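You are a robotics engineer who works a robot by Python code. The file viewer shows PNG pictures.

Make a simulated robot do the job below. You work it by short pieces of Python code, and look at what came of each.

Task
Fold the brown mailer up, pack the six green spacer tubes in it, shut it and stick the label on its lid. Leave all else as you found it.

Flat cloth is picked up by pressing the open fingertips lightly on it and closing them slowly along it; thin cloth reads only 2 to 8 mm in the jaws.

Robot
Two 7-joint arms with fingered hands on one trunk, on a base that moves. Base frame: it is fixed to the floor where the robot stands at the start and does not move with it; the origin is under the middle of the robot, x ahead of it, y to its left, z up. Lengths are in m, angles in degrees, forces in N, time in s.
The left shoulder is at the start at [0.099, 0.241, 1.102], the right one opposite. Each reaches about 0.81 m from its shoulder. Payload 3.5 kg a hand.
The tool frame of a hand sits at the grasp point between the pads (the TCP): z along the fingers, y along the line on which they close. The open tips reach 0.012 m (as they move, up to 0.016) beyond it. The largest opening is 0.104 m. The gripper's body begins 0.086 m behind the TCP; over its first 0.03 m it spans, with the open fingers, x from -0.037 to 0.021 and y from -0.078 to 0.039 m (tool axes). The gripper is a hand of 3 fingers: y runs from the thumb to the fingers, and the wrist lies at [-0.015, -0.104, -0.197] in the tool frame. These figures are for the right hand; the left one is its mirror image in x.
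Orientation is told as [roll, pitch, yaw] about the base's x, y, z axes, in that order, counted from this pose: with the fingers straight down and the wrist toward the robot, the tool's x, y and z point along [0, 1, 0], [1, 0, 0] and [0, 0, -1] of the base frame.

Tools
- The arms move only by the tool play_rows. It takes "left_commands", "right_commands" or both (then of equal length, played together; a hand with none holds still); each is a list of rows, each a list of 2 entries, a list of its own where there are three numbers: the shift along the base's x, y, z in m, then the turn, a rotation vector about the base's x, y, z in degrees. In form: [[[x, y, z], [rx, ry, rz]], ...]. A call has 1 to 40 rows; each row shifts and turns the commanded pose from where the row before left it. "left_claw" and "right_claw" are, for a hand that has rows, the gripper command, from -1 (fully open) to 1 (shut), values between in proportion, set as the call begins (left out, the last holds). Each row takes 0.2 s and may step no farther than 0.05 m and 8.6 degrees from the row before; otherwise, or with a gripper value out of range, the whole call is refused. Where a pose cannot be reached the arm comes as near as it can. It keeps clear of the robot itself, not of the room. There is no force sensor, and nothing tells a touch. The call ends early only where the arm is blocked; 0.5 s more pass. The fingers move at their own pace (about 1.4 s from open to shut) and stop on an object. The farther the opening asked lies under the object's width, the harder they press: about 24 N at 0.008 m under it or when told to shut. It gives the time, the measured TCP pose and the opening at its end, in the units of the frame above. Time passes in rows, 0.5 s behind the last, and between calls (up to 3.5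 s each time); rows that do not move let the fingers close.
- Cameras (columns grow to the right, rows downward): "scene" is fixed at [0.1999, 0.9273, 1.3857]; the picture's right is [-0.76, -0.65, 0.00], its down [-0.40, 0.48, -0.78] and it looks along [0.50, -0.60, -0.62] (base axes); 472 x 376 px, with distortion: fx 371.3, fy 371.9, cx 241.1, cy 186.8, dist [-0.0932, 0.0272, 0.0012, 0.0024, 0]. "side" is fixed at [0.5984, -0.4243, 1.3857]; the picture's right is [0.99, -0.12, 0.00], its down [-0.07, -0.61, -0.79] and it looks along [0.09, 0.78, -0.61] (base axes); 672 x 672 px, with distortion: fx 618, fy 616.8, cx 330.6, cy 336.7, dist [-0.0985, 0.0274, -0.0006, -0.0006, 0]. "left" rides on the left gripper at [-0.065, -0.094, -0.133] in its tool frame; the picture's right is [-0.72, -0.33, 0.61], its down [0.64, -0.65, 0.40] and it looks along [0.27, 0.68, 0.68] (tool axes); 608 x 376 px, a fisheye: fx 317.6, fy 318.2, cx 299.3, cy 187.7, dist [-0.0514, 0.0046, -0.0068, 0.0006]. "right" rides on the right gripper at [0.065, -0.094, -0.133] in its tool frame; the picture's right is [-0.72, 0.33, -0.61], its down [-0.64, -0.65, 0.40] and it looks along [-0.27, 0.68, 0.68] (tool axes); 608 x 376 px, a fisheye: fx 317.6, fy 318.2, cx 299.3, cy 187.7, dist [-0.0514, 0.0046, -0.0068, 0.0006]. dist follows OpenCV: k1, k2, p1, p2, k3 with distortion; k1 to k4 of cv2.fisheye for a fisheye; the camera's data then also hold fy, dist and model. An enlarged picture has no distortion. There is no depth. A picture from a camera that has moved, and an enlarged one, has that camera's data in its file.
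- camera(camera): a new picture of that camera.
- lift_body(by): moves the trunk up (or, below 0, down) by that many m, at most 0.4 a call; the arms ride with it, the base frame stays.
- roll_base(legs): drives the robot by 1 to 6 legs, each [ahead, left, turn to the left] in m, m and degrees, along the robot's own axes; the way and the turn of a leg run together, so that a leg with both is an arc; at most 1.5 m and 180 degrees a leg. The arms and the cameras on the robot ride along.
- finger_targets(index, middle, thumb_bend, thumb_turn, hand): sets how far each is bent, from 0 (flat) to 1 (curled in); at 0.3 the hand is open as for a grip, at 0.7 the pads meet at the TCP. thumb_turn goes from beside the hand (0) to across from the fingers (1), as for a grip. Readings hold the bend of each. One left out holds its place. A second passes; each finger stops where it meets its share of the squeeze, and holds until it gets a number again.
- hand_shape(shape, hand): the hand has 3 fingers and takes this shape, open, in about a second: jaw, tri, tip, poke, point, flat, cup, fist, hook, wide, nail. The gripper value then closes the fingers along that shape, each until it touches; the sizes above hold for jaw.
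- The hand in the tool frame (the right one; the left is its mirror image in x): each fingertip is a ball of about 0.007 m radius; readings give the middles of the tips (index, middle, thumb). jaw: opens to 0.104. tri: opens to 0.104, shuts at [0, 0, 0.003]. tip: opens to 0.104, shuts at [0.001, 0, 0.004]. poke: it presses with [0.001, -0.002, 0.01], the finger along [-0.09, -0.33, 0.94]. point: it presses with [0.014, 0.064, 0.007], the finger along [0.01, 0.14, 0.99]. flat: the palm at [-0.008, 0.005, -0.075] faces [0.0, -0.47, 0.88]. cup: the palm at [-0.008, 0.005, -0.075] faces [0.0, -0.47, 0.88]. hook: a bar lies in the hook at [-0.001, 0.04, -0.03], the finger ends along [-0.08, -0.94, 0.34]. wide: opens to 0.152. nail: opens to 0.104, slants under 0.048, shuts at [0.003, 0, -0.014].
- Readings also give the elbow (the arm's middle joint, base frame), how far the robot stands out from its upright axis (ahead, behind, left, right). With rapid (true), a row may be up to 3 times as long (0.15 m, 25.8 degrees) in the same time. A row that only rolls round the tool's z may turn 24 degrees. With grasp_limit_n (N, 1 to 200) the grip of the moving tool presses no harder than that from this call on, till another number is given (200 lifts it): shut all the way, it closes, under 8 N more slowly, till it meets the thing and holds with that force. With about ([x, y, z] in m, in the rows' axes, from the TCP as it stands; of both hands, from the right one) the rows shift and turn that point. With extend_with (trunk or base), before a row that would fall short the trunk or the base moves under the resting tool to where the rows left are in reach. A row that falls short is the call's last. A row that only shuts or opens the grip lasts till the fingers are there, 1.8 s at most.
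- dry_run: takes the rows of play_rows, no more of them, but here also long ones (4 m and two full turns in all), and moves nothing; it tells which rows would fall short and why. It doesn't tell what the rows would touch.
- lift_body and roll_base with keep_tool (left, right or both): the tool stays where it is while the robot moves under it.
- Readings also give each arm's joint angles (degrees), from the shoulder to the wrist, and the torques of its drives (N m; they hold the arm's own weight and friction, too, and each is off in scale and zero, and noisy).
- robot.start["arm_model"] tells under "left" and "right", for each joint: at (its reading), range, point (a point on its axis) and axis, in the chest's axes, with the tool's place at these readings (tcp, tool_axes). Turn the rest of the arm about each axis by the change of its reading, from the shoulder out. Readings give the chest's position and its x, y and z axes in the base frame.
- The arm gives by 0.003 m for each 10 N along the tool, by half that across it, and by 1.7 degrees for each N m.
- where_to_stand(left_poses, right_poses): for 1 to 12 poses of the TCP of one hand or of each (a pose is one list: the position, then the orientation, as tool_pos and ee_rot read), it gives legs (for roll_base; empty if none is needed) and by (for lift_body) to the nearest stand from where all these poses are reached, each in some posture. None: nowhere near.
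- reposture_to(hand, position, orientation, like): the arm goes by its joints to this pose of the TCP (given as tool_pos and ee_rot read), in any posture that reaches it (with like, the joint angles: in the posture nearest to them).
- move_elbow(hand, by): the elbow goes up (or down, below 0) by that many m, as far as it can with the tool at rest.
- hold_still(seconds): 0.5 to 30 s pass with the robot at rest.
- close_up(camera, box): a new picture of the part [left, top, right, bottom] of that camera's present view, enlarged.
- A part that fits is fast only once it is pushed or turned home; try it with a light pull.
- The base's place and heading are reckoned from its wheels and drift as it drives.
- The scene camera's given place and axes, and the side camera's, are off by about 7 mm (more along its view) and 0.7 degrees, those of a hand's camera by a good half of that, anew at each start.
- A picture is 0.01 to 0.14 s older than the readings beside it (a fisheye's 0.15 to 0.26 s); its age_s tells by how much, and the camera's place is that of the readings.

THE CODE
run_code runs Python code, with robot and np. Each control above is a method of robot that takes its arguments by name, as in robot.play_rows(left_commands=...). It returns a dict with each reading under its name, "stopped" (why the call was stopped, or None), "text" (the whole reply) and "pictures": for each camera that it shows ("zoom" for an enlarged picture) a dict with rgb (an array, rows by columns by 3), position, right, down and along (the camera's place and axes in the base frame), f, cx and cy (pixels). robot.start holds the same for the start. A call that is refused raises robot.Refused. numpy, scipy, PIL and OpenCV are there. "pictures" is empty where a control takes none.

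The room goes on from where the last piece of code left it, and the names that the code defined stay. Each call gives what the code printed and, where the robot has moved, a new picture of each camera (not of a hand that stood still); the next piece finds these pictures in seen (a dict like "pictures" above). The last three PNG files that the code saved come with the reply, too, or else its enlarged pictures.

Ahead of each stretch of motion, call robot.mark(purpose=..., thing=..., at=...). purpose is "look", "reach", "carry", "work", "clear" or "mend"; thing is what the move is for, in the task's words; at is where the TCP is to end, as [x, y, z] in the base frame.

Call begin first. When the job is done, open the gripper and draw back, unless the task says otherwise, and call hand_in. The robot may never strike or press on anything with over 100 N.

Request:
begin()

```text
The code runs in /workdir/runs/start0.
t: 0.0
left_tool_pos: [0.3296, 0.4624, 0.9285]
left_ee_rot: [0.1, 0.0, 0.0]
left_gripper_width: 0.1036
left_shape: jaw
left_bend: [0.3, 0.3, 0.3, 0.97]
left_fingertips: [[-0.0061, 0.058, 0.0033], [0.0116, 0.0596, 0.0037], [0.0004, -0.0587, 0.002]]
left_joint angles: [-12.9, 46.6, 64.5, 136.6, 73.7, -100.0, 5.9]
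left_joint torques: [1.19, 9.0, 3.33, 1.25, -0.07, 0.51, 0.04]
left_elbow: [0.0288, 0.4748, 0.9247]
right_tool_pos: [0.4298, 0.0716, 0.9768]
right_ee_rot: [0.0, 0.0, 0.0]
right_gripper_width: 0.1037
right_shape: jaw
right_bend: [0.3, 0.3, 0.3, 0.97]
right_fingertips: [[0.0065, 0.0573, 0.0036], [-0.0106, 0.0592, 0.004], [0.0003, -0.0584, 0.0026]]
right_joint angles: [101.9, -1.6, -75.3, 110.0, -123.5, 114.4, -80.9]
right_joint torques: [9.66, -0.14, 4.87, -0.38, -0.61, -0.07, -0.05]
right_elbow: [0.4008, -0.2047, 1.1071]
trunk travel left (down, up): [-0.2, 0.554]
robot x, y, heading: [0.0004, 0.0021, -0.3]
stands out: [0.506, 0.24, 0.55, 0.297]
chest position: [0.0804, 0.0003, 1.1056]
chest axes: [[0.9752, 0.0, -0.2213], [0.0, 1.0, 0.0], [0.2213, 0.0, 0.9752]]
at 0 s; pictures: scene, right, left, side
```

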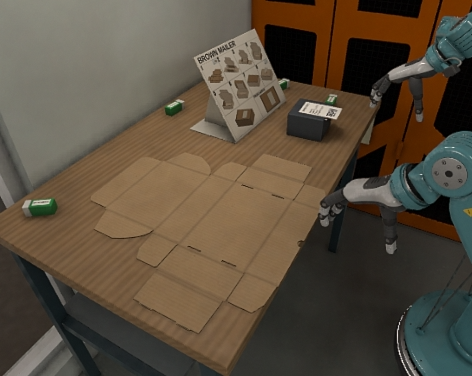

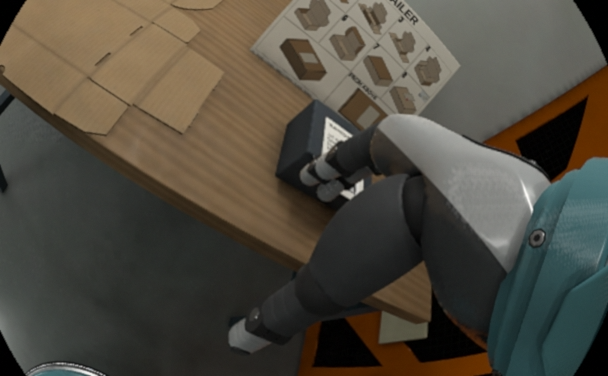

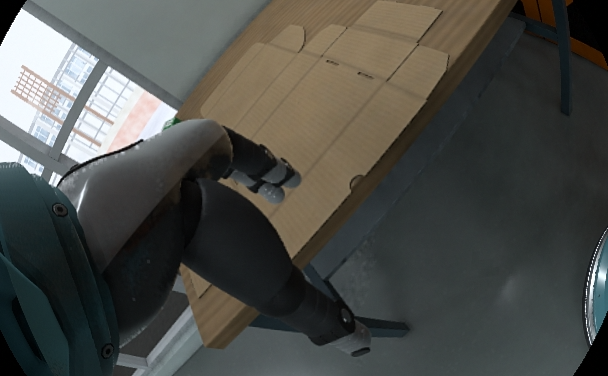

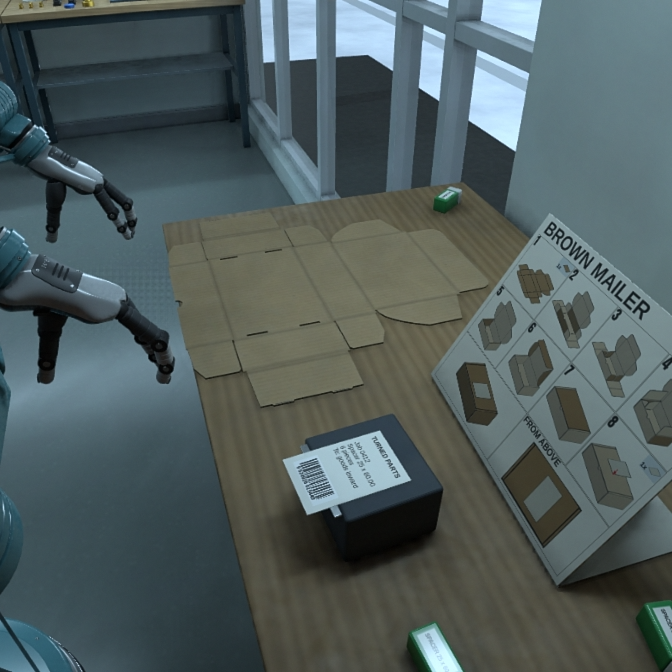

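```python
import numpy as np, cv2
from PIL import Image
print(robot.start.keys())
for k,v in robot.start['pictures'].items():
    print(k,{a:(b if a!='rgb' else b.shape) for a,b in v.items()})
r=robot.close_up(camera='side',box=[420,200,672,600]); Image.fromarray(r['pictures']['zoom']['rgb']).save('a.png')
print(r['text'])
r=robot.close_up(camera='scene',box=[185,20,295,150]); Image.fromarray(r['pictures']['zoom']['rgb']).save('b.png')
r=robot.close_up(camera='right',box=[245,0,465,135]); Image.fromarray(r['pictures']['zoom']['rgb']).save('c.png')
print(robot.start['arm_model'])
```

```text
dict_keys(['stopped', 'text', 't', 'left_tool_pos', 'left_ee_rot', 'left_gripper_width', 'left_shape', 'left_bend', 'left_fingertips', 'left_joint angles', 'left_joint torques', 'left_elbow', 'right_tool_pos', 'right_ee_rot', 'right_gripper_width', 'right_shape', 'right_bend', 'right_fingertips', 'right_joint angles', 'right_joint torques', 'right_elbow', 'trunk travel left (down, up)', 'robot x, y, heading', 'stands out', 'chest position', 'chest axes', 'pictures', 'arm_model'])
scene {'position': array([0.1999, 0.9273, 1.3857]), 'right': array([-0.7642, -0.645 ,  0.    ]), 'down': array([-0.4014,  0.4756, -0.7827]), 'along': array([ 0.5048, -0.5981, -0.6224]), 'f': 371.3, 'cx': 241.1, 'cy': 186.8, 'fy': 371.9, 'dist': array([-0.0932,  0.0272,  0.0012,  0.0024,  0.    ]), 'model': 'radial', 'age_s': 0.042, 'rgb': (376, 472, 3)}
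right {'position': array([0.335 , 0.1371, 1.1102]), 'right': array([ 0.3258, -0.7196,  0.6131]), 'down': array([-0.6531, -0.6403, -0.4043]), 'along': array([ 0.6835, -0.2688, -0.6787]), 'f': 317.6, 'cx': 299.3, 'cy': 187.7, 'fy': 318.2, 'dist': array([-0.0514,  0.0046, -0.0068,  0.0006]), 'model': 'fisheye', 'age_s': 0.172, 'rgb': (376, 608, 3)}
left {'position': array([0.2353, 0.3959, 1.0613]), 'right': array([-0.3246, -0.7196, -0.614 ]), 'down': array([-0.6527,  0.6401, -0.4051]), 'along': array([ 0.6845,  0.2693, -0.6775]), 'f': 317.6, 'cx': 299.3, 'cy': 187.7, 'fy': 318.2, 'dist': array([-0.0514,  0.0046, -0.0068,  0.0006]), 'model': 'fisheye', 'age_s': 0.17, 'rgb': (376, 608, 3)}
side {'position': array([ 0.5984, -0.4243,  1.3857]), 'right': array([ 0.9929, -0.1186,  0.    ]), 'down': array([-0.0727, -0.6093, -0.7896]), 'along': array([ 0.0936,  0.7841, -0.6136]), 'f': 618.0, 'cx': 330.6, 'cy': 336.7, 'fy': 616.8, 'dist': array([-0.0985,  0.0274, -0.0006, -0.0006,  0.    ]), 'model': 'radial', 'age_s': 0.019, 'rgb': (672, 672, 3)}
1.61 times; it has an f, cx and cy of its own
{'left': {'at': [-12.88, 46.59, 64.54, 136.57, 73.75, -99.99, 5.89], 'range': [[-66.0, 170.0], [-23.0, 147.0], [-147.0, 147.0], [2.0, 144.0], [-164.0, 164.0], [-115.0, 115.0], [-172.0, 172.0]], 'point': [[0.02, 0.1735, 0.0], [0.02, 0.2405, 0.0], [0.0061, 0.3063, -0.0606], [-0.01, 0.4774, -0.1864], [0.0434, 0.4957, -0.1117], [0.138, 0.4766, 0.0512], [0.18, 0.4766, 0.0156]], 'axis': [[0.0, -1.0, 0.0], [0.9748, 0.0, -0.2229], [0.1532, -0.7265, 0.6699], [0.8105, -0.2955, -0.5057], [-0.4999, 0.101, -0.8602], [-0.0662, -0.9947, -0.0783], [-0.7637, 0.0, 0.6456]], 'slides': [False, False, False, False, False, False, False], 'tcp': [0.2835, 0.4615, -0.1181], 'tool_axes': [[0.0, 1.0, 0.0], [0.9752, 0.0,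 0.2214], [0.2214, 0.0, -0.9752]]}, 'right': {'at': [101.86, -1.61, -75.35, 110.05, -123.52, 114.45, -80.86], 'range': [[-66.0, 170.0], [-23.0, 147.0], [-147.0, 147.0], [2.0, 144.0], [-164.0, 164.0], [-115.0, 115.0], [-172.0, 172.0]], 'point': [[0.02, -0.1735, 0.0], [0.02, -0.2405, 0.0], [0.1085, -0.238, 0.0186], [0.3128, -0.2042, 0.0689], [0.302, -0.1139, 0.0908], [0.2245, 0.0563, 0.1205], [0.2665, 0.0563, 0.085]], 'axis': [[0.0, -1.0, 0.0], [0.2056, 0.0, -0.9786], [0.9783, 0.0282, 0.2055], [-0.1919, -0.2529, 0.9483], [-0.4093, 0.8988, 0.1569], [-0.6377, -0.1588, -0.7538], [0.7635, -0.0001, -0.6459]], 'slides': [False, False, False, False, False, False, False], 'tcp': [0.3699, 0.0714, -0.0488], 'tool_axes': [[0.0001, 1.0, 0.0], [0.9753, -0.0001, 0.221], [0.221, 0.0, -0.9753]]}}
at 0 s; pictures: a.png, b.png, c.png
```

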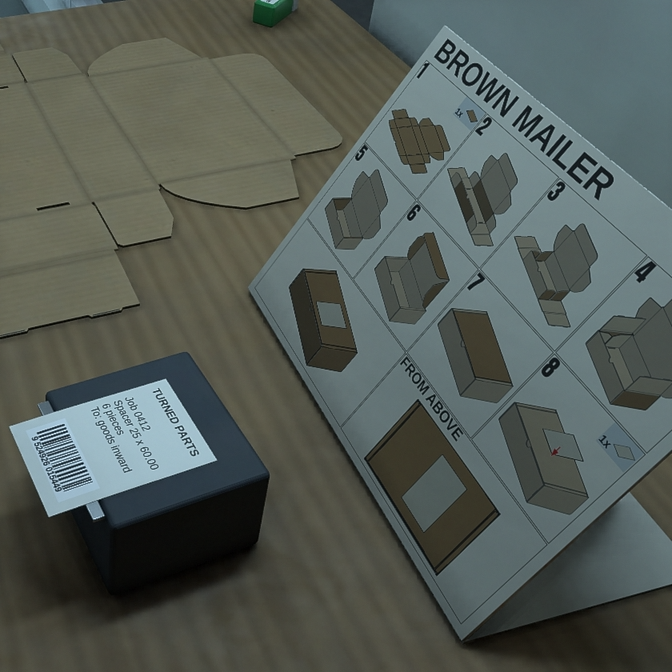

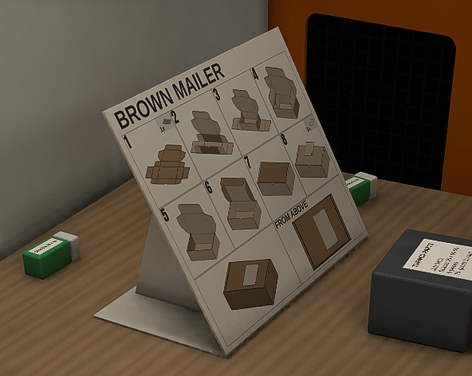

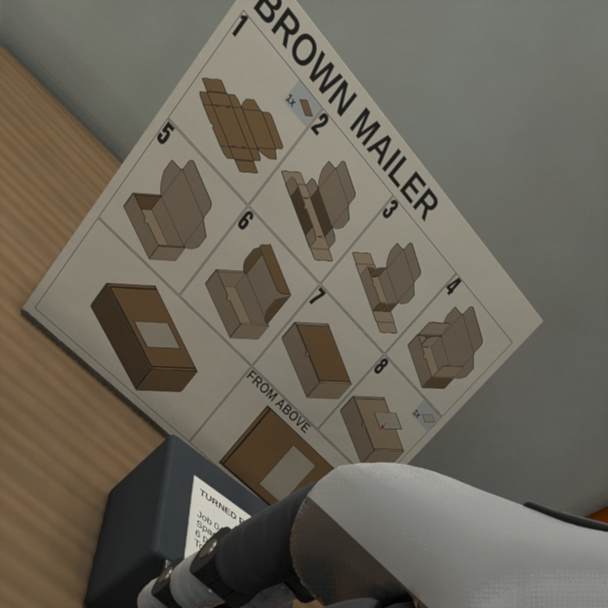

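```python
def zoom(cam,box,name=None):
    r=robot.close_up(camera=cam,box=box); p=r['pictures']['zoom']
    if name: Image.fromarray(p['rgb']).save(name)
    return p
z=zoom('side',[500,245,672,417],'a.png')
z=zoom('side',[440,280,610,450],'b.png')
z=zoom('side',[490,380,672,562],'c.png')
print({a:(b if a!='rgb' else b.shape) for a,b in z.items()})
```

```text
{'position': array([ 0.5984, -0.4243,  1.3857]), 'right': array([ 0.9929, -0.1186,  0.    ]), 'down': array([-0.0727, -0.6093, -0.7896]), 'along': array([ 0.0936,  0.7841, -0.6136]), 'f': 2119.0, 'cx': -550.7, 'cy': -143.3, 'age_s': 0.019, 'rgb': (672, 672, 3)}
at 0 s; pictures: a.png, b.png, c.png
```

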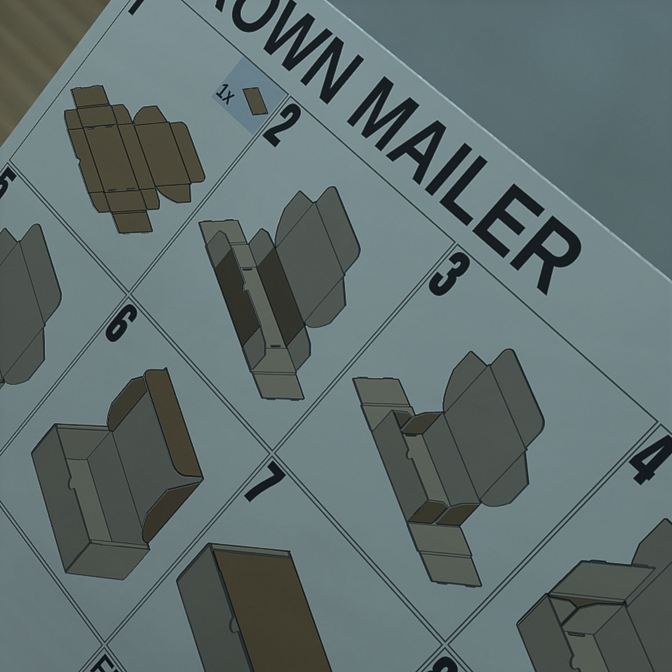

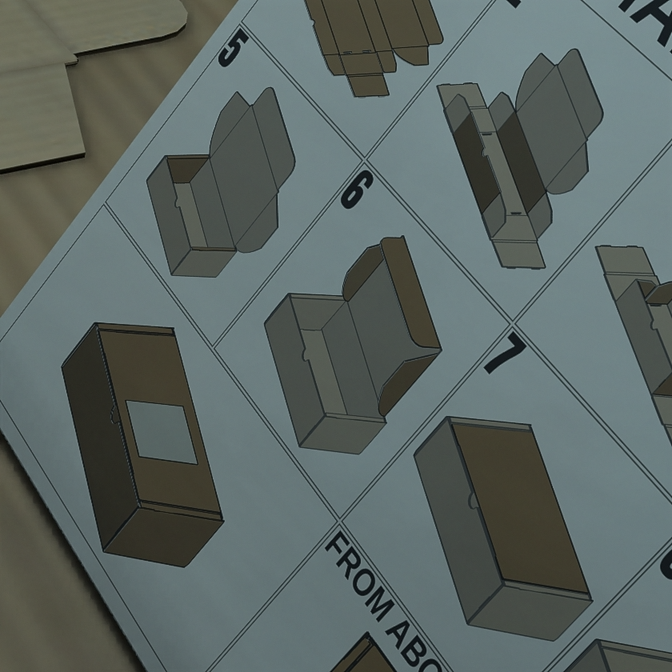

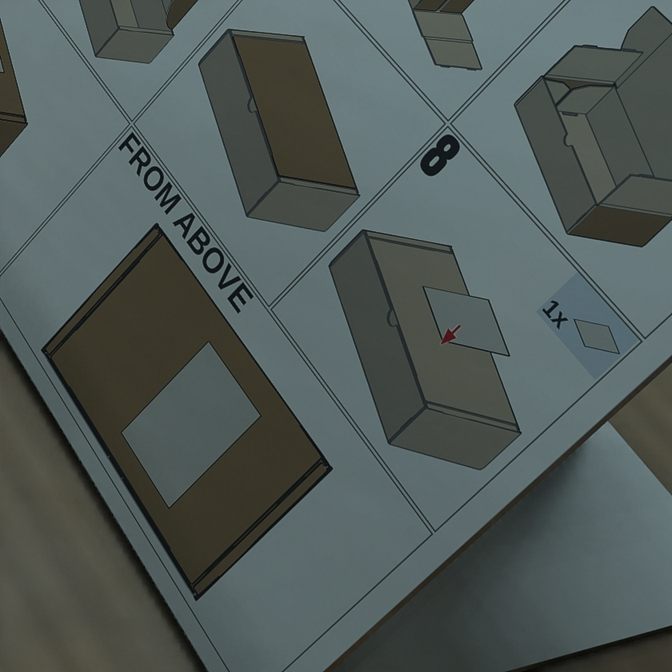

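```python
z1=zoom('side',[155,150,505,420],'a.png')
z2=zoom('scene',[80,130,340,345],'b.png')
z3=zoom('scene',[150,60,360,150],'c.png')
```

```text
at 0 s; pictures: a.png, b.png, c.png
```

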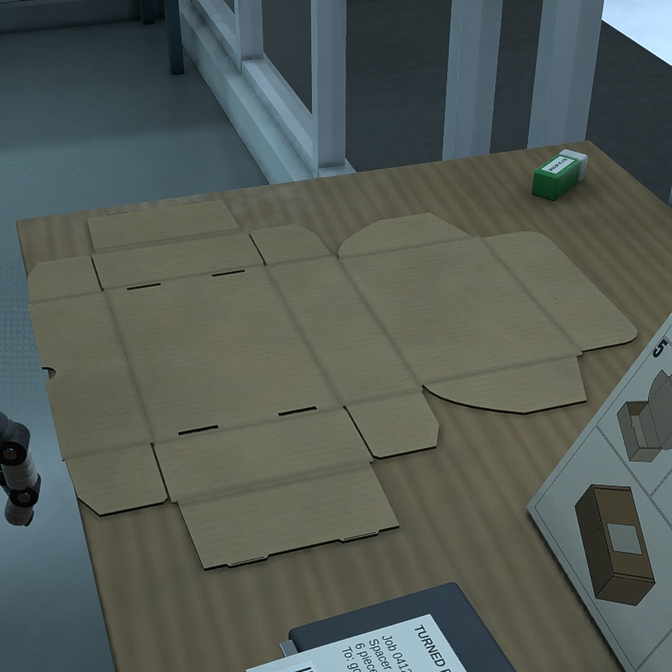

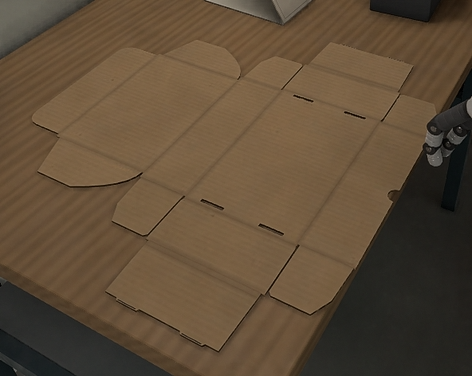

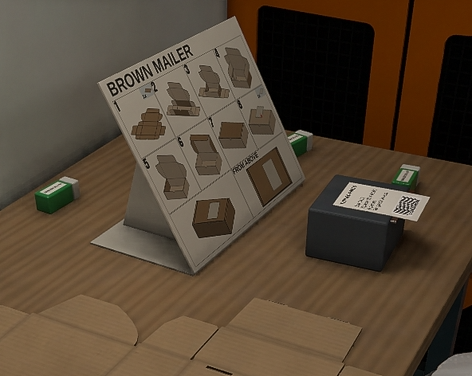

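```python
def ray(p,uv):
    uv=np.array(uv,float).reshape(-1,1,2)
    K=np.array([[p['f'],0,p['cx']],[0,p.get('fy',p['f']),p['cy']],[0,0,1]])
    m=p.get('model')
    if m=='fisheye': n=cv2.fisheye.undistortPoints(uv,K,np.array(p['dist'],float))
    elif m=='radial': n=cv2.undistortPoints(uv,K,np.array(p['dist'],float))
    else: n=cv2.undistortPoints(uv,K,None)
    n=n.reshape(-1,2)
    d=n[:,:1]*p['right']+n[:,1:]*p['down']+p['along']
    return d/np.linalg.norm(d,axis=1,keepdims=True)
def proj(p,P):
    P=np.array(P,float).reshape(-1,3)-p['position']
    c=np.stack([P@p['right'],P@p['down'],P@p['along']],1)
    m=p.get('model'); fx=p['f']; fy=p.get('fy',fx)
    if m=='fisheye':
        r=np.hypot(c[:,0],c[:,1]); th=np.arctan2(r,c[:,2]); k=p['dist']
        td=th*(1+k[0]*th**2+k[1]*th**4+k[2]*th**6+k[3]*th**8)
        x=c[:,0]/np.maximum(r,1e-9)*td; y=c[:,1]/np.maximum(r,1e-9)*td
    else:
        x=c[:,0]/c[:,2]; y=c[:,1]/c[:,2]
        if m=='radial':
            k1,k2,p1,p2,k3=p['dist']; r2=x*x+y*y; g=1+k1*r2+k2*r2**2+k3*r2**3
            x,y=x*g+2*p1*x*y+p2*(r2+2*x*x), y*g+p1*(r2+2*y*y)+2*p2*x*y
    return np.stack([fx*x+p['cx'],fy*y+p['cy']],1)
def onz(p,uv,z):
    d=ray(p,uv); t=(z-p['position'][2])/d[:,2]
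    return p['position']+d*t[:,None]
def tri(*obs):
    A=np.zeros((3,3)); b=np.zeros(3); L=[]
    for p,uv in obs:
        d=ray(p,uv)[0]; M=np.eye(3)-np.outer(d,d); A+=M; b+=M@p['position']; L.append((M,p['position']))
    X=np.linalg.solve(A,b)
    return X,[round(float(np.linalg.norm(M@(X-o))),4) for M,o in L]
np.set_printoptions(precision=4,suppress=True,linewidth=160)
pairs={'slotR1a':((179,434),(365,117)),'slotR1b':((217,428),(344,112)),'slotR2a':((279,414),(313,101)),'slotR2b':((316,408),(293,96)),
'slotL1a':((127,289),(283,235)),'slotL1b':((160,285),(259,225)),'slotL2a':((213,275),(223,209)),'slotL2b':((244,271),(201,200)),
'innerRnear':((204,568),(413,66)),'innerRfar':((399,526),(331,42)),'innerLnear':((88,218),(219,350)),'innerLfar':((222,200),(106,291)),
'dustR':((586,401),(198,40)),'dustRh':((423,386),(240,79))}
for k,(a,b) in pairs.items():
    print(k,*tri((z1,a),(z2,b)))
```

```text
slotR1a [0.5618 0.3355 0.8058] [0.002, 0.002]
slotR1b [0.5928 0.3434 0.8033] [0.0021, 0.0021]
slotR2a [0.6434 0.3537 0.8047] [0.0007, 0.0007]
slotR2b [0.6752 0.3615 0.8025] [0.0008, 0.0008]
slotL1a [0.5137 0.5712 0.8056] [0.0008, 0.0008]
slotL1b [0.5455 0.5775 0.8044] [0.0011, 0.0011]
slotL2a [0.5963 0.5879 0.8054] [0.0001, 0.0001]
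slotL2b [0.6276 0.5944 0.8043] [0.0003, 0.0003]
innerRnear [0.5774 0.1806 0.8031] [0.0021, 0.0021]
innerRfar [0.721  0.2085 0.802 ] [0.0008, 0.0008]
innerLnear [0.4686 0.7207 0.8072] [0.0002, 0.0002]
innerLfar [0.6112 0.7501 0.8047] [0.0009, 0.0009]
dustR [0.9019 0.3449 0.8   ] [0.0019, 0.0019]
dustRh [0.7683 0.381  0.802 ] [0.0013, 0.0013]
at 0 s; pictures: none, as the robot has not moved
```

```python
S0=robot.start['pictures']
def ortho(p,o,ex,ey,xr,yr,res=0.001,grid=0.05,name=None):
    # image: columns -> -ey (left=+y), rows -> -ex (up=+x)
    xs=np.arange(xr[1],xr[0],-res); ys=np.arange(yr[1],yr[0],-res)
    X,Y=np.meshgrid(xs,ys,indexing='ij')
    P=np.array(o)+X[...,None]*np.array(ex)+Y[...,None]*np.array(ey)
    uv=proj(p,P.reshape(-1,3)).reshape(X.shape+(2,)).astype(np.float32)
    im=cv2.remap(p['rgb'],uv[...,0],uv[...,1],cv2.INTER_CUBIC)
    im=np.clip(im.astype(float)*1.4,0,255).astype(np.uint8)
    if grid:
        for g in np.arange(np.ceil(xr[0]/grid)*grid,xr[1],grid):
            r=int(round((xr[1]-g)/res)); cv2.line(im,(0,r),(12,r),(255,255,0),1); cv2.putText(im,'%.2f'%g,(14,r+4),0,0.35,(255,255,0),1)
            for h in np.arange(np.ceil(yr[0]/grid)*grid,yr[1],grid):
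                c=int(round((yr[1]-h)/res)); cv2.circle(im,(c,r),1,(0,255,255),-1)
        for h in np.arange(np.ceil(yr[0]/grid)*grid,yr[1],grid):
            c=int(round((yr[1]-h)/res)); cv2.line(im,(c,0),(c,12),(255,255,0),1); cv2.putText(im,'%.2f'%h,(c-14,24),0,0.35,(255,255,0),1)
    if name: Image.fromarray(im).save(name)
    return im
_=ortho(S0['side'],[0,0,0.80],[1,0,0],[0,1,0],[0.35,1.3],[-0.5,0.95],res=0.0015,grid=0.1,name='a.png')
_=ortho(S0['scene'],[0,0,0.80],[1,0,0],[0,1,0],[0.35,1.3],[-0.5,0.95],res=0.0015,grid=0.1,name='b.png')
a=np.radians(11.6); ex=np.array([np.cos(a),np.sin(a),0]); ey=np.array([-np.sin(a),np.cos(a),0])
O=np.array([0.5945,0.4659,0.804])
_=ortho(z1,O,ex,ey,[-0.2,0.45],[-0.33,0.33],res=0.0007,name='c.png')
```

```text
at 0 s; pictures: a.png, b.png, c.png
```

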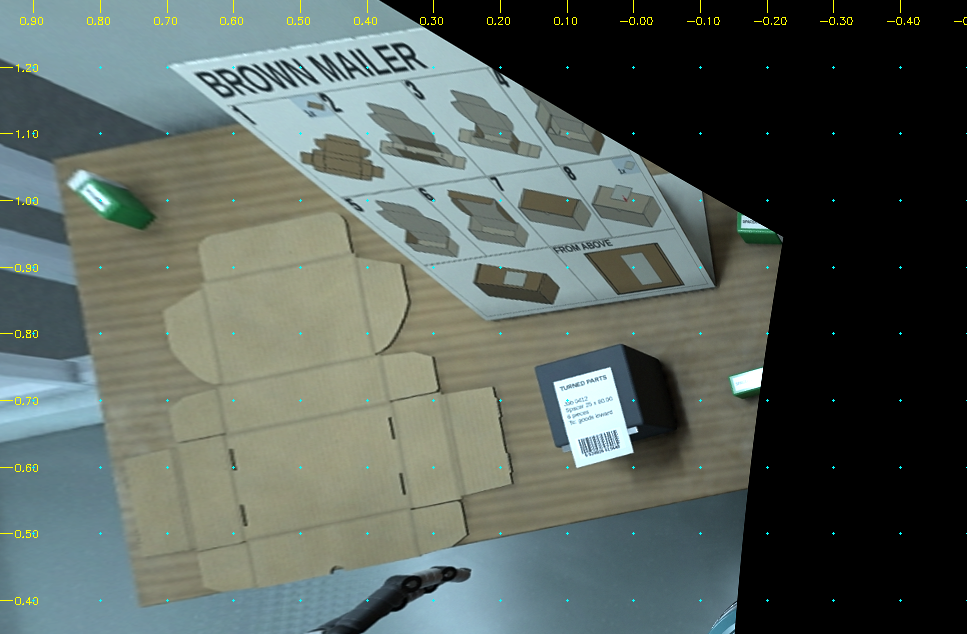

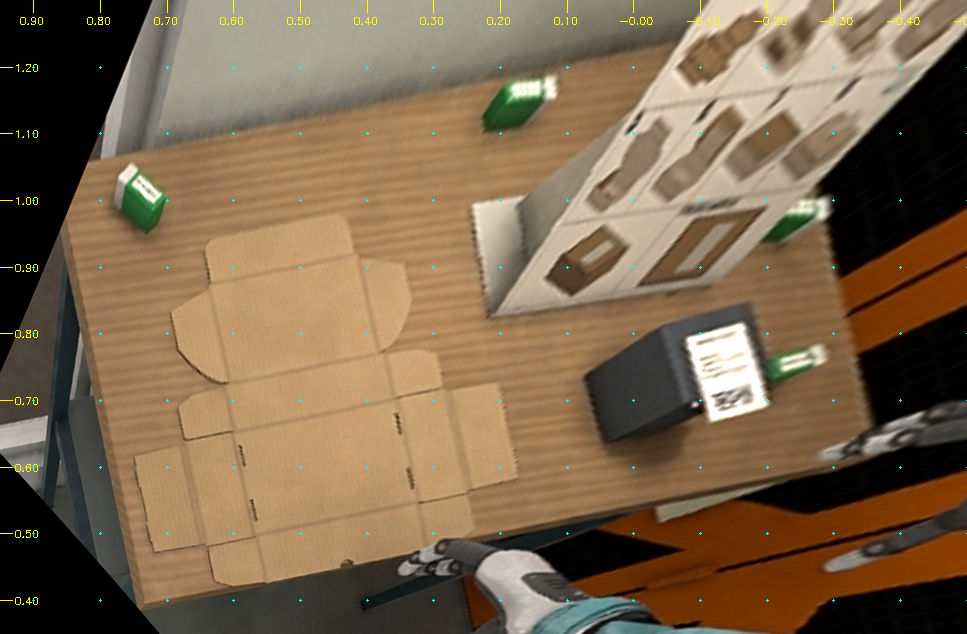

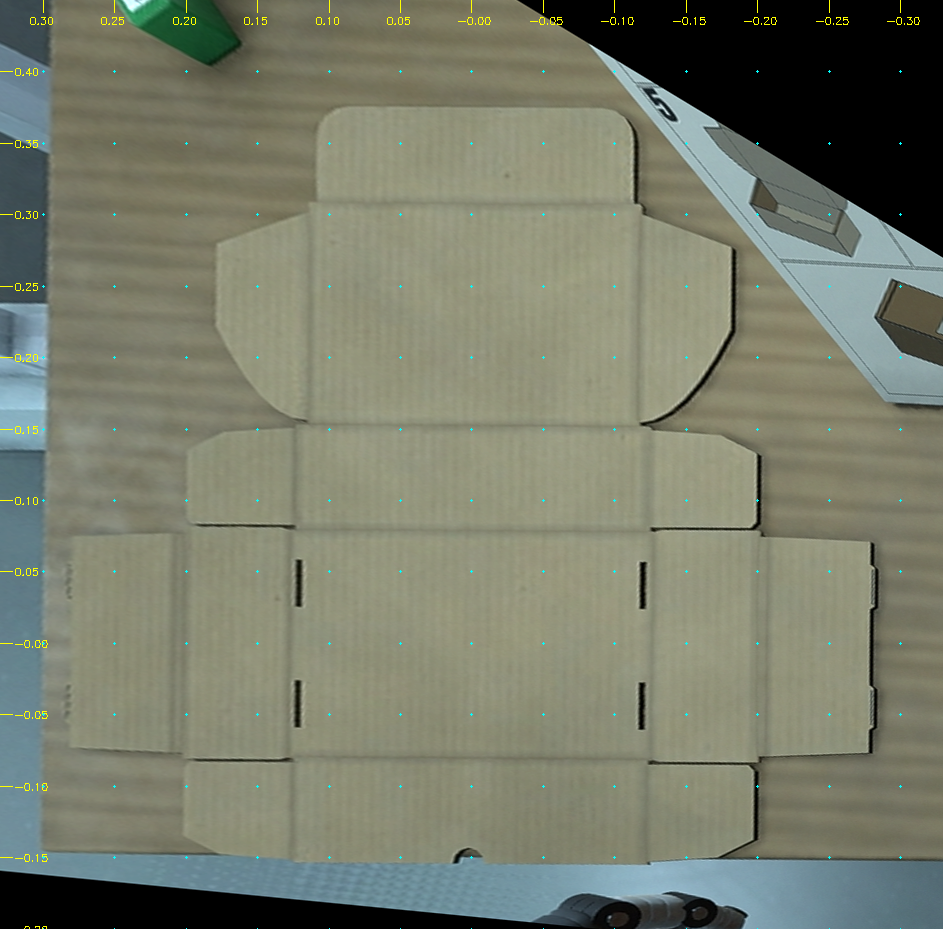

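```python
z=zoom('side',[0,0,260,200],'a.png')
z=zoom('side',[380,470,672,672],'b.png')
z=zoom('scene',[0,220,240,376],'c.png')
```

```text
at 0 s; pictures: a.png, b.png, c.png
```

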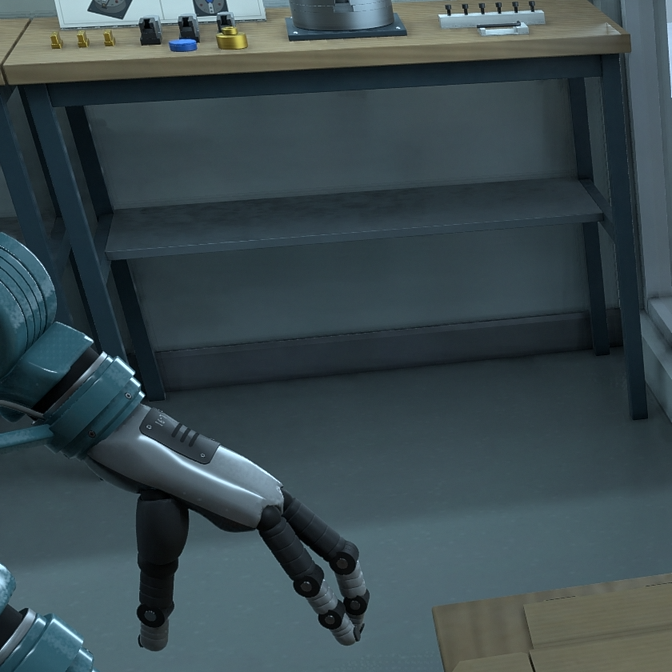

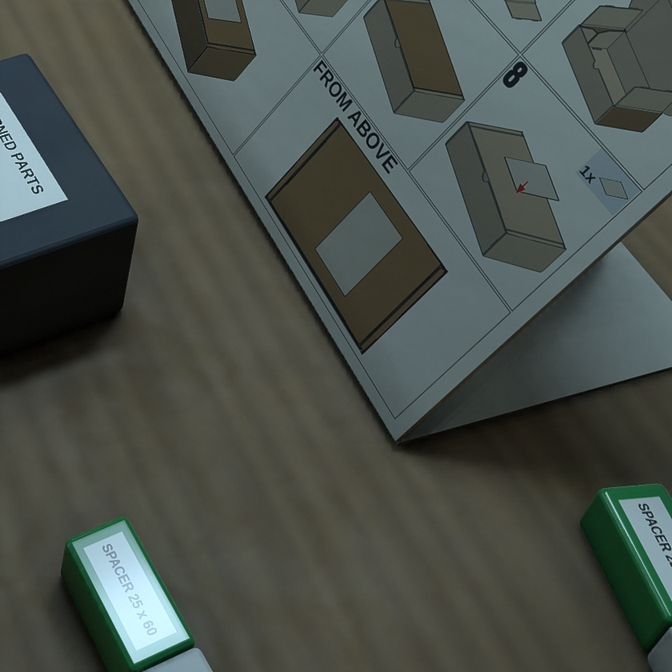

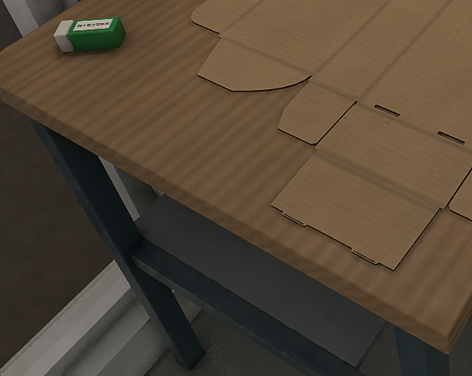

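```python
z=zoom('scene',[260,60,400,170],'a.png')
z=zoom('right',[280,200,500,376],'b.png')
z=zoom('left',[300,0,608,376],'c.png')
```

```text
at 0 s; pictures: a.png, b.png, c.png
```

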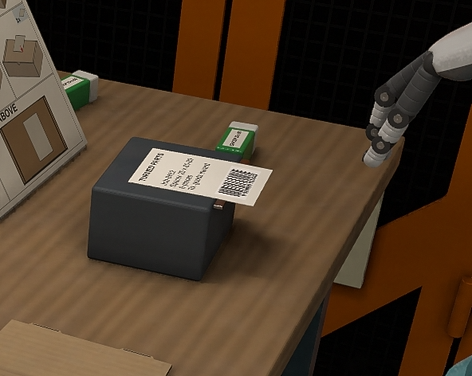

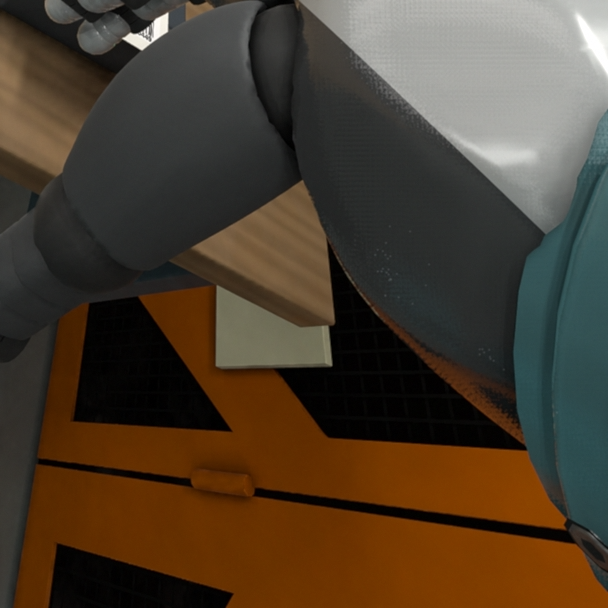

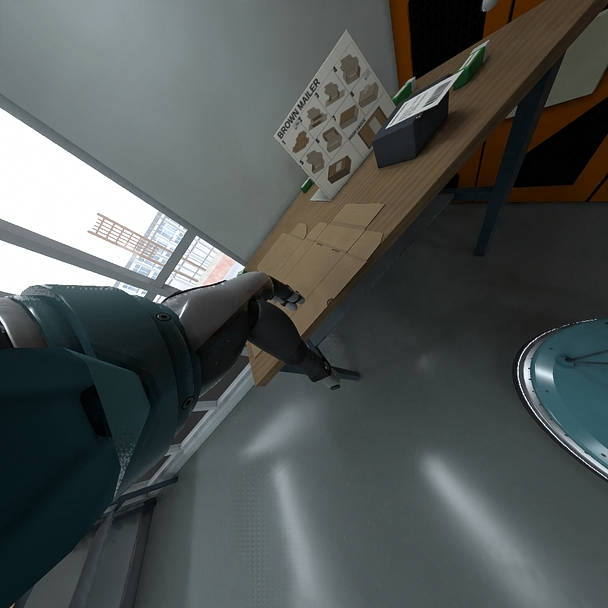

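```python
zs1=zoom('side',[0,225,190,415],'a.png')
z=zoom('side',[105,300,217,412],'b.png')
z=zoom('right',[205,290,295,376],'c.png')
```

```text
at 0 s; pictures: a.png, b.png, c.png
```

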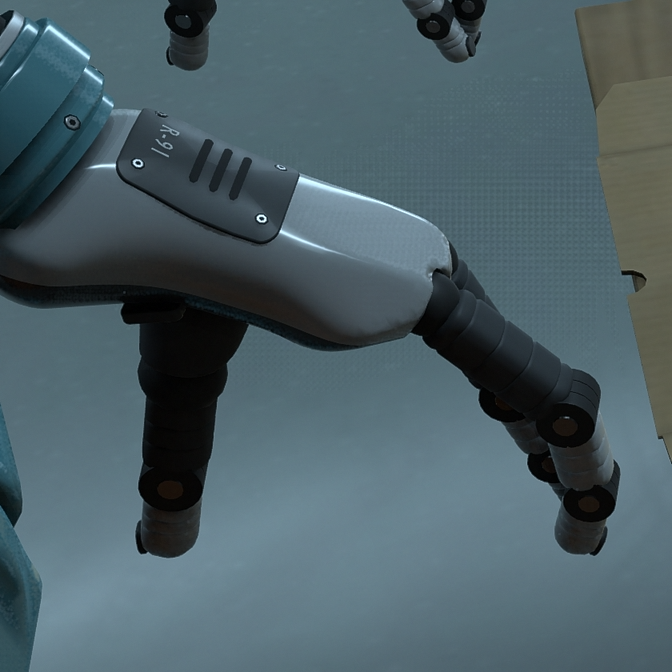

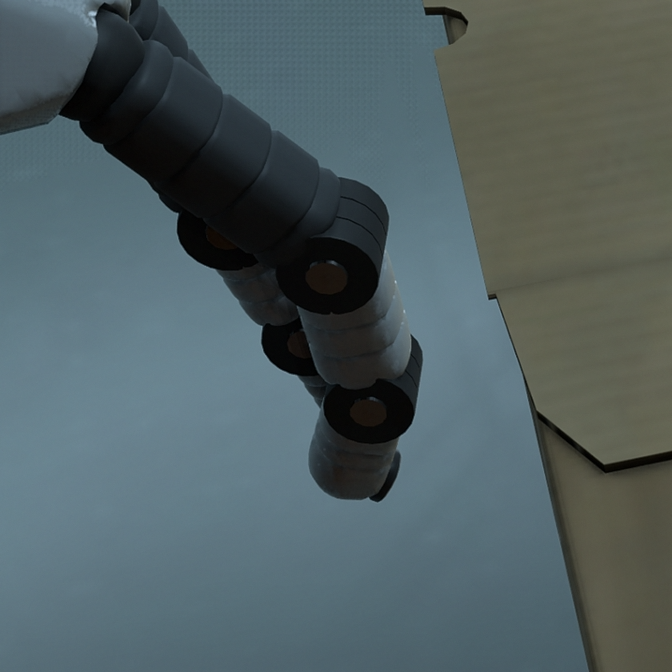

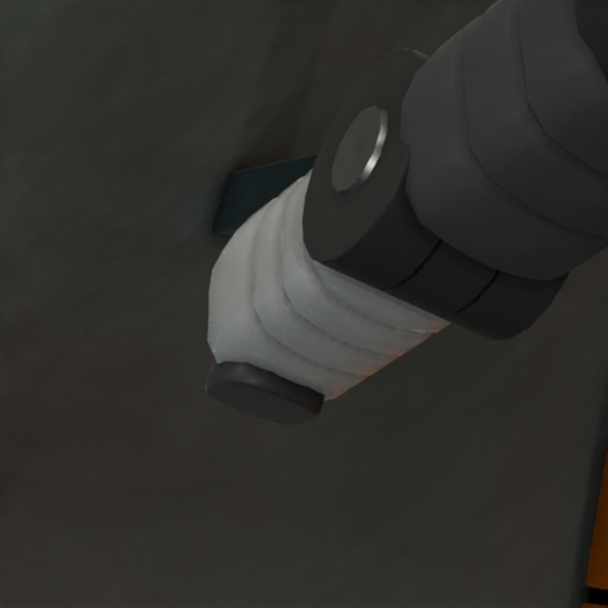

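```python
z=zoom('side',[245,325,375,455],'a.png')
z=zoom('side',[340,240,500,400],'b.png')
z=zoom('left',[270,110,420,260],'c.png')
```

```text
at 0 s; pictures: a.png, b.png, c.png
```

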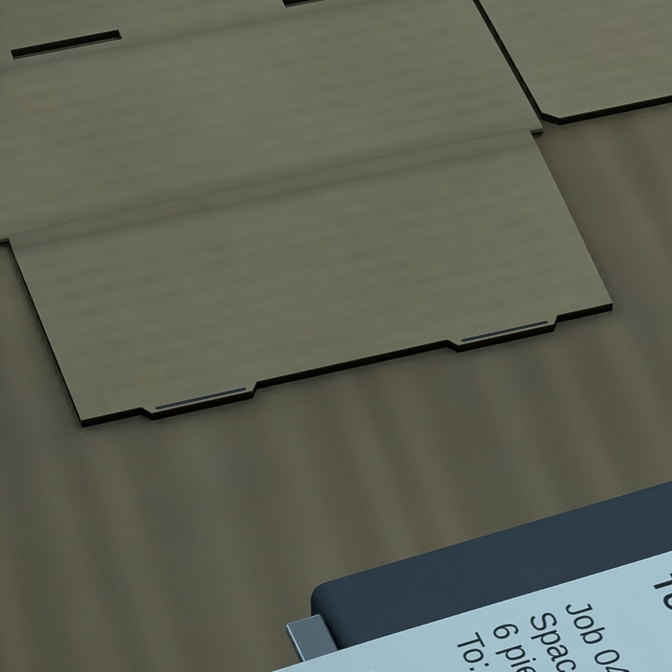

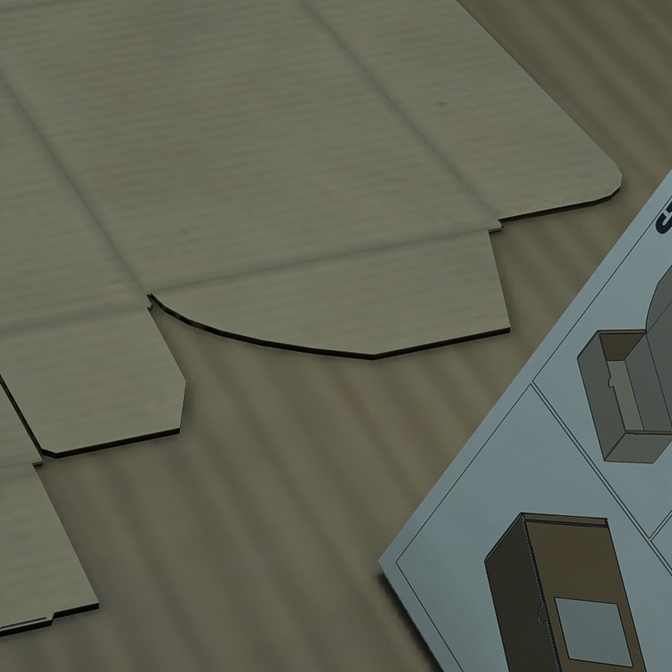

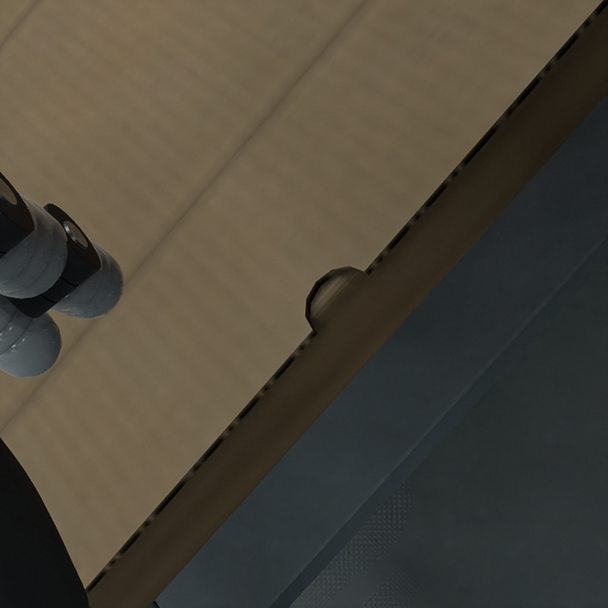

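```python
from scipy.spatial.transform import Rotation as Rot
R0=np.array([[0,1,0],[1,0,0],[0,0,-1.]]).T
def Rof(rpy): return Rot.from_euler('xyz',rpy,degrees=True).as_matrix()@R0
def rpyof(R): return Rot.from_matrix(R@R0.T).as_euler('xyz',degrees=True)
def pose(rd,h): return np.array(rd[h+'_tool_pos']),Rof(rd[h+'_ee_rot'])
def tips(rd,h):
    p,R=pose(rd,h); return p+np.array(rd[h+'_fingertips'])@R.T
def draw_tips(p,P,r=0.007,im=None,col=(255,0,0)):
    im=p['rgb'].copy() if im is None else im
    for X in np.reshape(P,(-1,3)):
        uv=proj(p,X)[0]; d=np.linalg.norm(X-p['position']); 
        rr=np.linalg.norm(proj(p,X+r*p['right'])[0]-uv)
        cv2.circle(im,(int(uv[0]*16),int(uv[1]*16)),int(rr*16),col,1,cv2.LINE_AA,4)
    return im
def bright(im,g=1.6): return np.clip(255*(im/255.)**(1/g),0,255).astype(np.uint8)
st0=robot.start
TL,TR=tips(st0,'left'),tips(st0,'right')
c0={}
c0['sL']=zoom('side',[35,160,147,272]); c0['sR']=zoom('side',[30,280,180,430])
c0['cL']=zoom('scene',[305,175,415,263]); c0['cR']=zoom('scene',[350,50,445,126])
c0['hL']=zoom('left',[200,0,460,260]); c0['hR']=zoom('right',[0,0,230,150])
c0['hLt']=zoom('left',[220,140,400,376]); c0['hRt']=zoom('right',[200,130,380,376])
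def pad(im,h):
    return np.vstack([im,np.zeros((h-im.shape[0],im.shape[1],3),np.uint8)])
def hcat(l):
    h=max(i.shape[0] for i in l); return np.hstack([pad(i,h) for i in l])
def save(im,n): Image.fromarray(im).save(n)
save(bright(hcat([draw_tips(c0['sL'],TL),draw_tips(c0['sR'],TR)])),'a.png')
save(bright(hcat([draw_tips(c0['cL'],TL),draw_tips(c0['cR'],TR)])),'b.png')
save(bright(hcat([draw_tips(c0['hLt'],TL),draw_tips(c0['hRt'],TR)])),'c.png')
for k,T in [('sL',TL),('sR',TR),('cL',TL),('cR',TR),('hLt',TL),('hRt',TR)]: print(k,proj(c0[k],T).round(1).tolist())
```

```text
sL [[569.3, 457.9], [584.4, 428.1], [131.1, 466.7]]
sR [[613.0, 369.8], [614.9, 417.3], [106.4, 421.6]]
cL [[107.3, 194.4], [82.8, 215.5], [366.4, 335.7]]
cR [[112.4, 288.2], [122.7, 276.7], [340.2, 350.6]]
hLt [[243.0, 90.1], [202.8, 123.5], [392.3, 491.1]]
hRt [[354.3, 107.6], [392.1, 138.1], [207.9, 487.0]]
at 0 s; pictures: a.png, b.png, c.png
```

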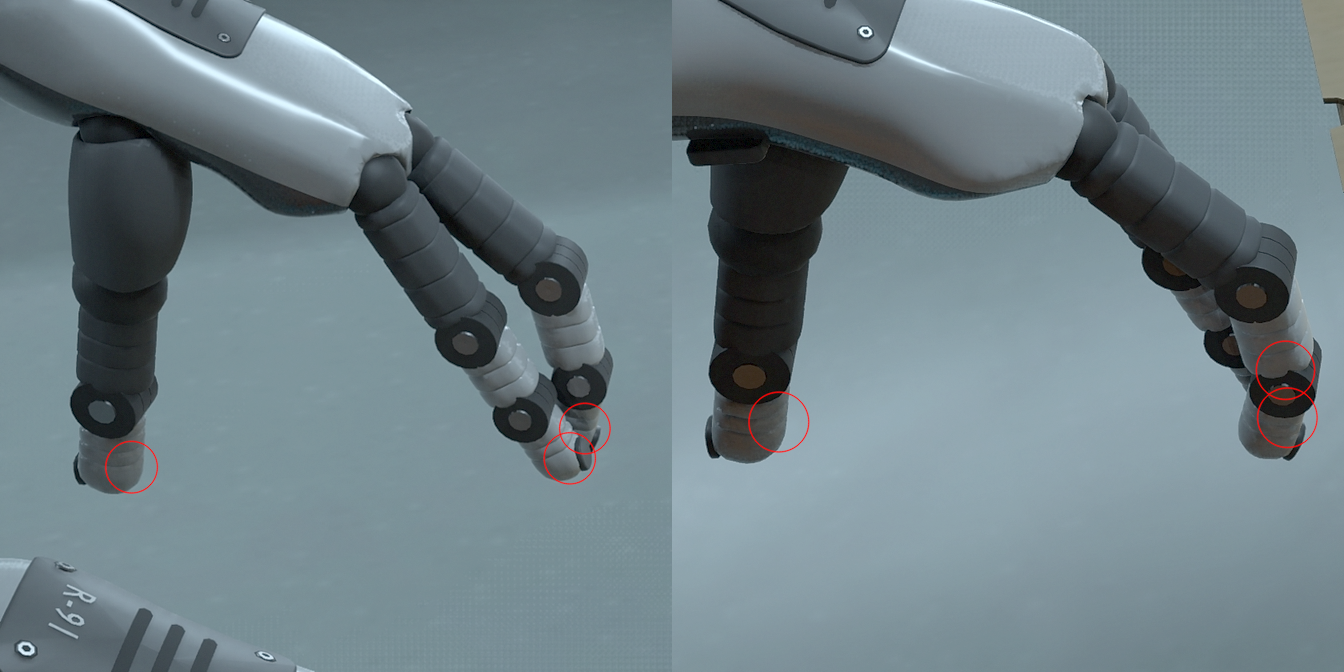

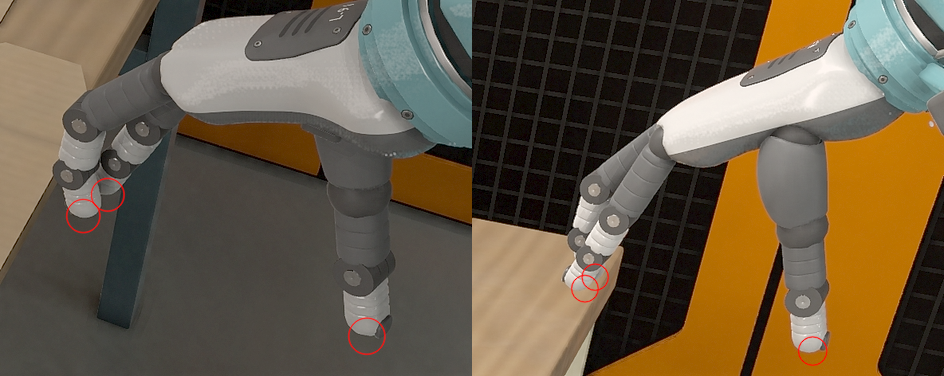

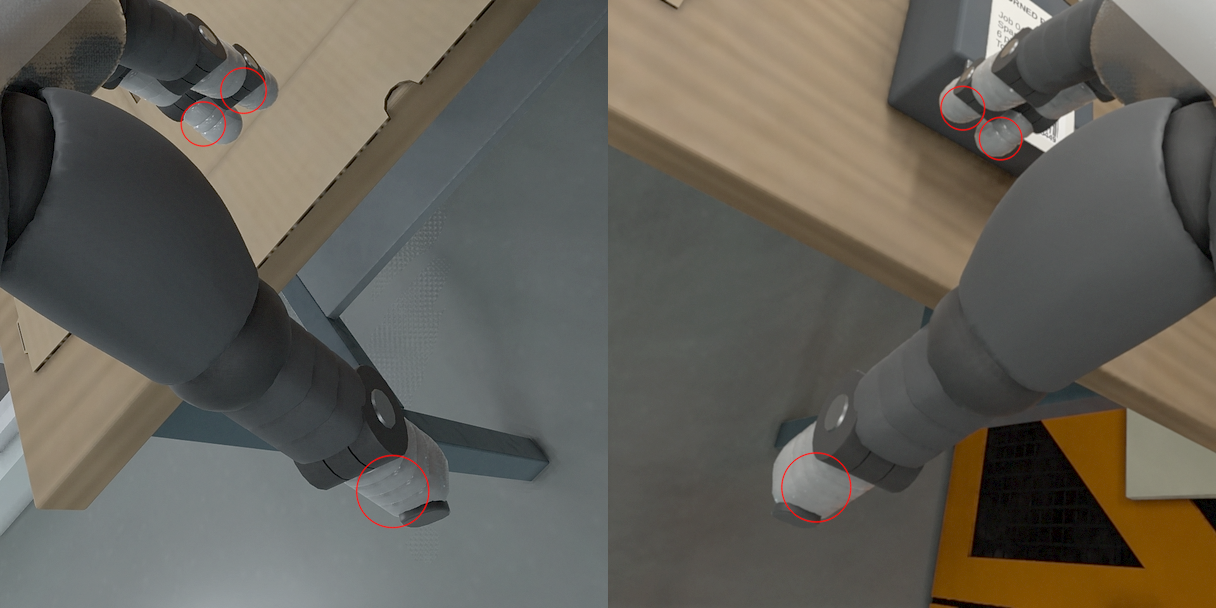

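```python
c0['hL']=zoom('left',[290,0,460,130]); c0['hR']=zoom('right',[50,0,230,145])
save(bright(c0['hL']['rgb']),'a.png'); save(bright(c0['hR']['rgb']),'b.png')
Pk={k:tri((z1,a),(z2,b))[0] for k,(a,b) in pairs.items()}
for c in ['hL','hR']:
    print(c,{k:proj(c0[c],P)[0].round(0).tolist() for k,P in Pk.items()})
```

```text
hL {'slotR1a': [242.0, 386.0], 'slotR1b': [198.0, 376.0], 'slotR2a': [136.0, 352.0], 'slotR2b': [104.0, 345.0], 'slotL1a': [-95.0, 791.0], 'slotL1b': [-116.0, 755.0], 'slotL2a': [-149.0, 704.0], 'slotL2b': [-165.0, 677.0], 'innerRnear': [523.0, 93.0], 'innerRfar': [284.0, 98.0], 'innerLnear': [-285.0, 1044.0], 'innerLfar': [-328.0, 859.0], 'dustR': [2.0, 219.0], 'dustRh': [24.0, 317.0]}
hR {'slotR1a': [287.0, 352.0], 'slotR1b': [319.0, 329.0], 'slotR2a': [369.0, 294.0], 'slotR2b': [393.0, 277.0], 'slotL1a': [-376.0, -65.0], 'slotL1b': [-265.0, -60.0], 'slotL2a': [-129.0, -61.0], 'slotL2b': [-59.0, -58.0], 'innerRnear': [521.0, 523.0], 'innerRfar': [593.0, 411.0], 'innerLnear': [-1402.0, -668.0], 'innerLfar': [-508.0, -417.0], 'dustR': [575.0, 244.0], 'dustRh': [457.0, 234.0]}
at 0 s; pictures: a.png, b.png
```

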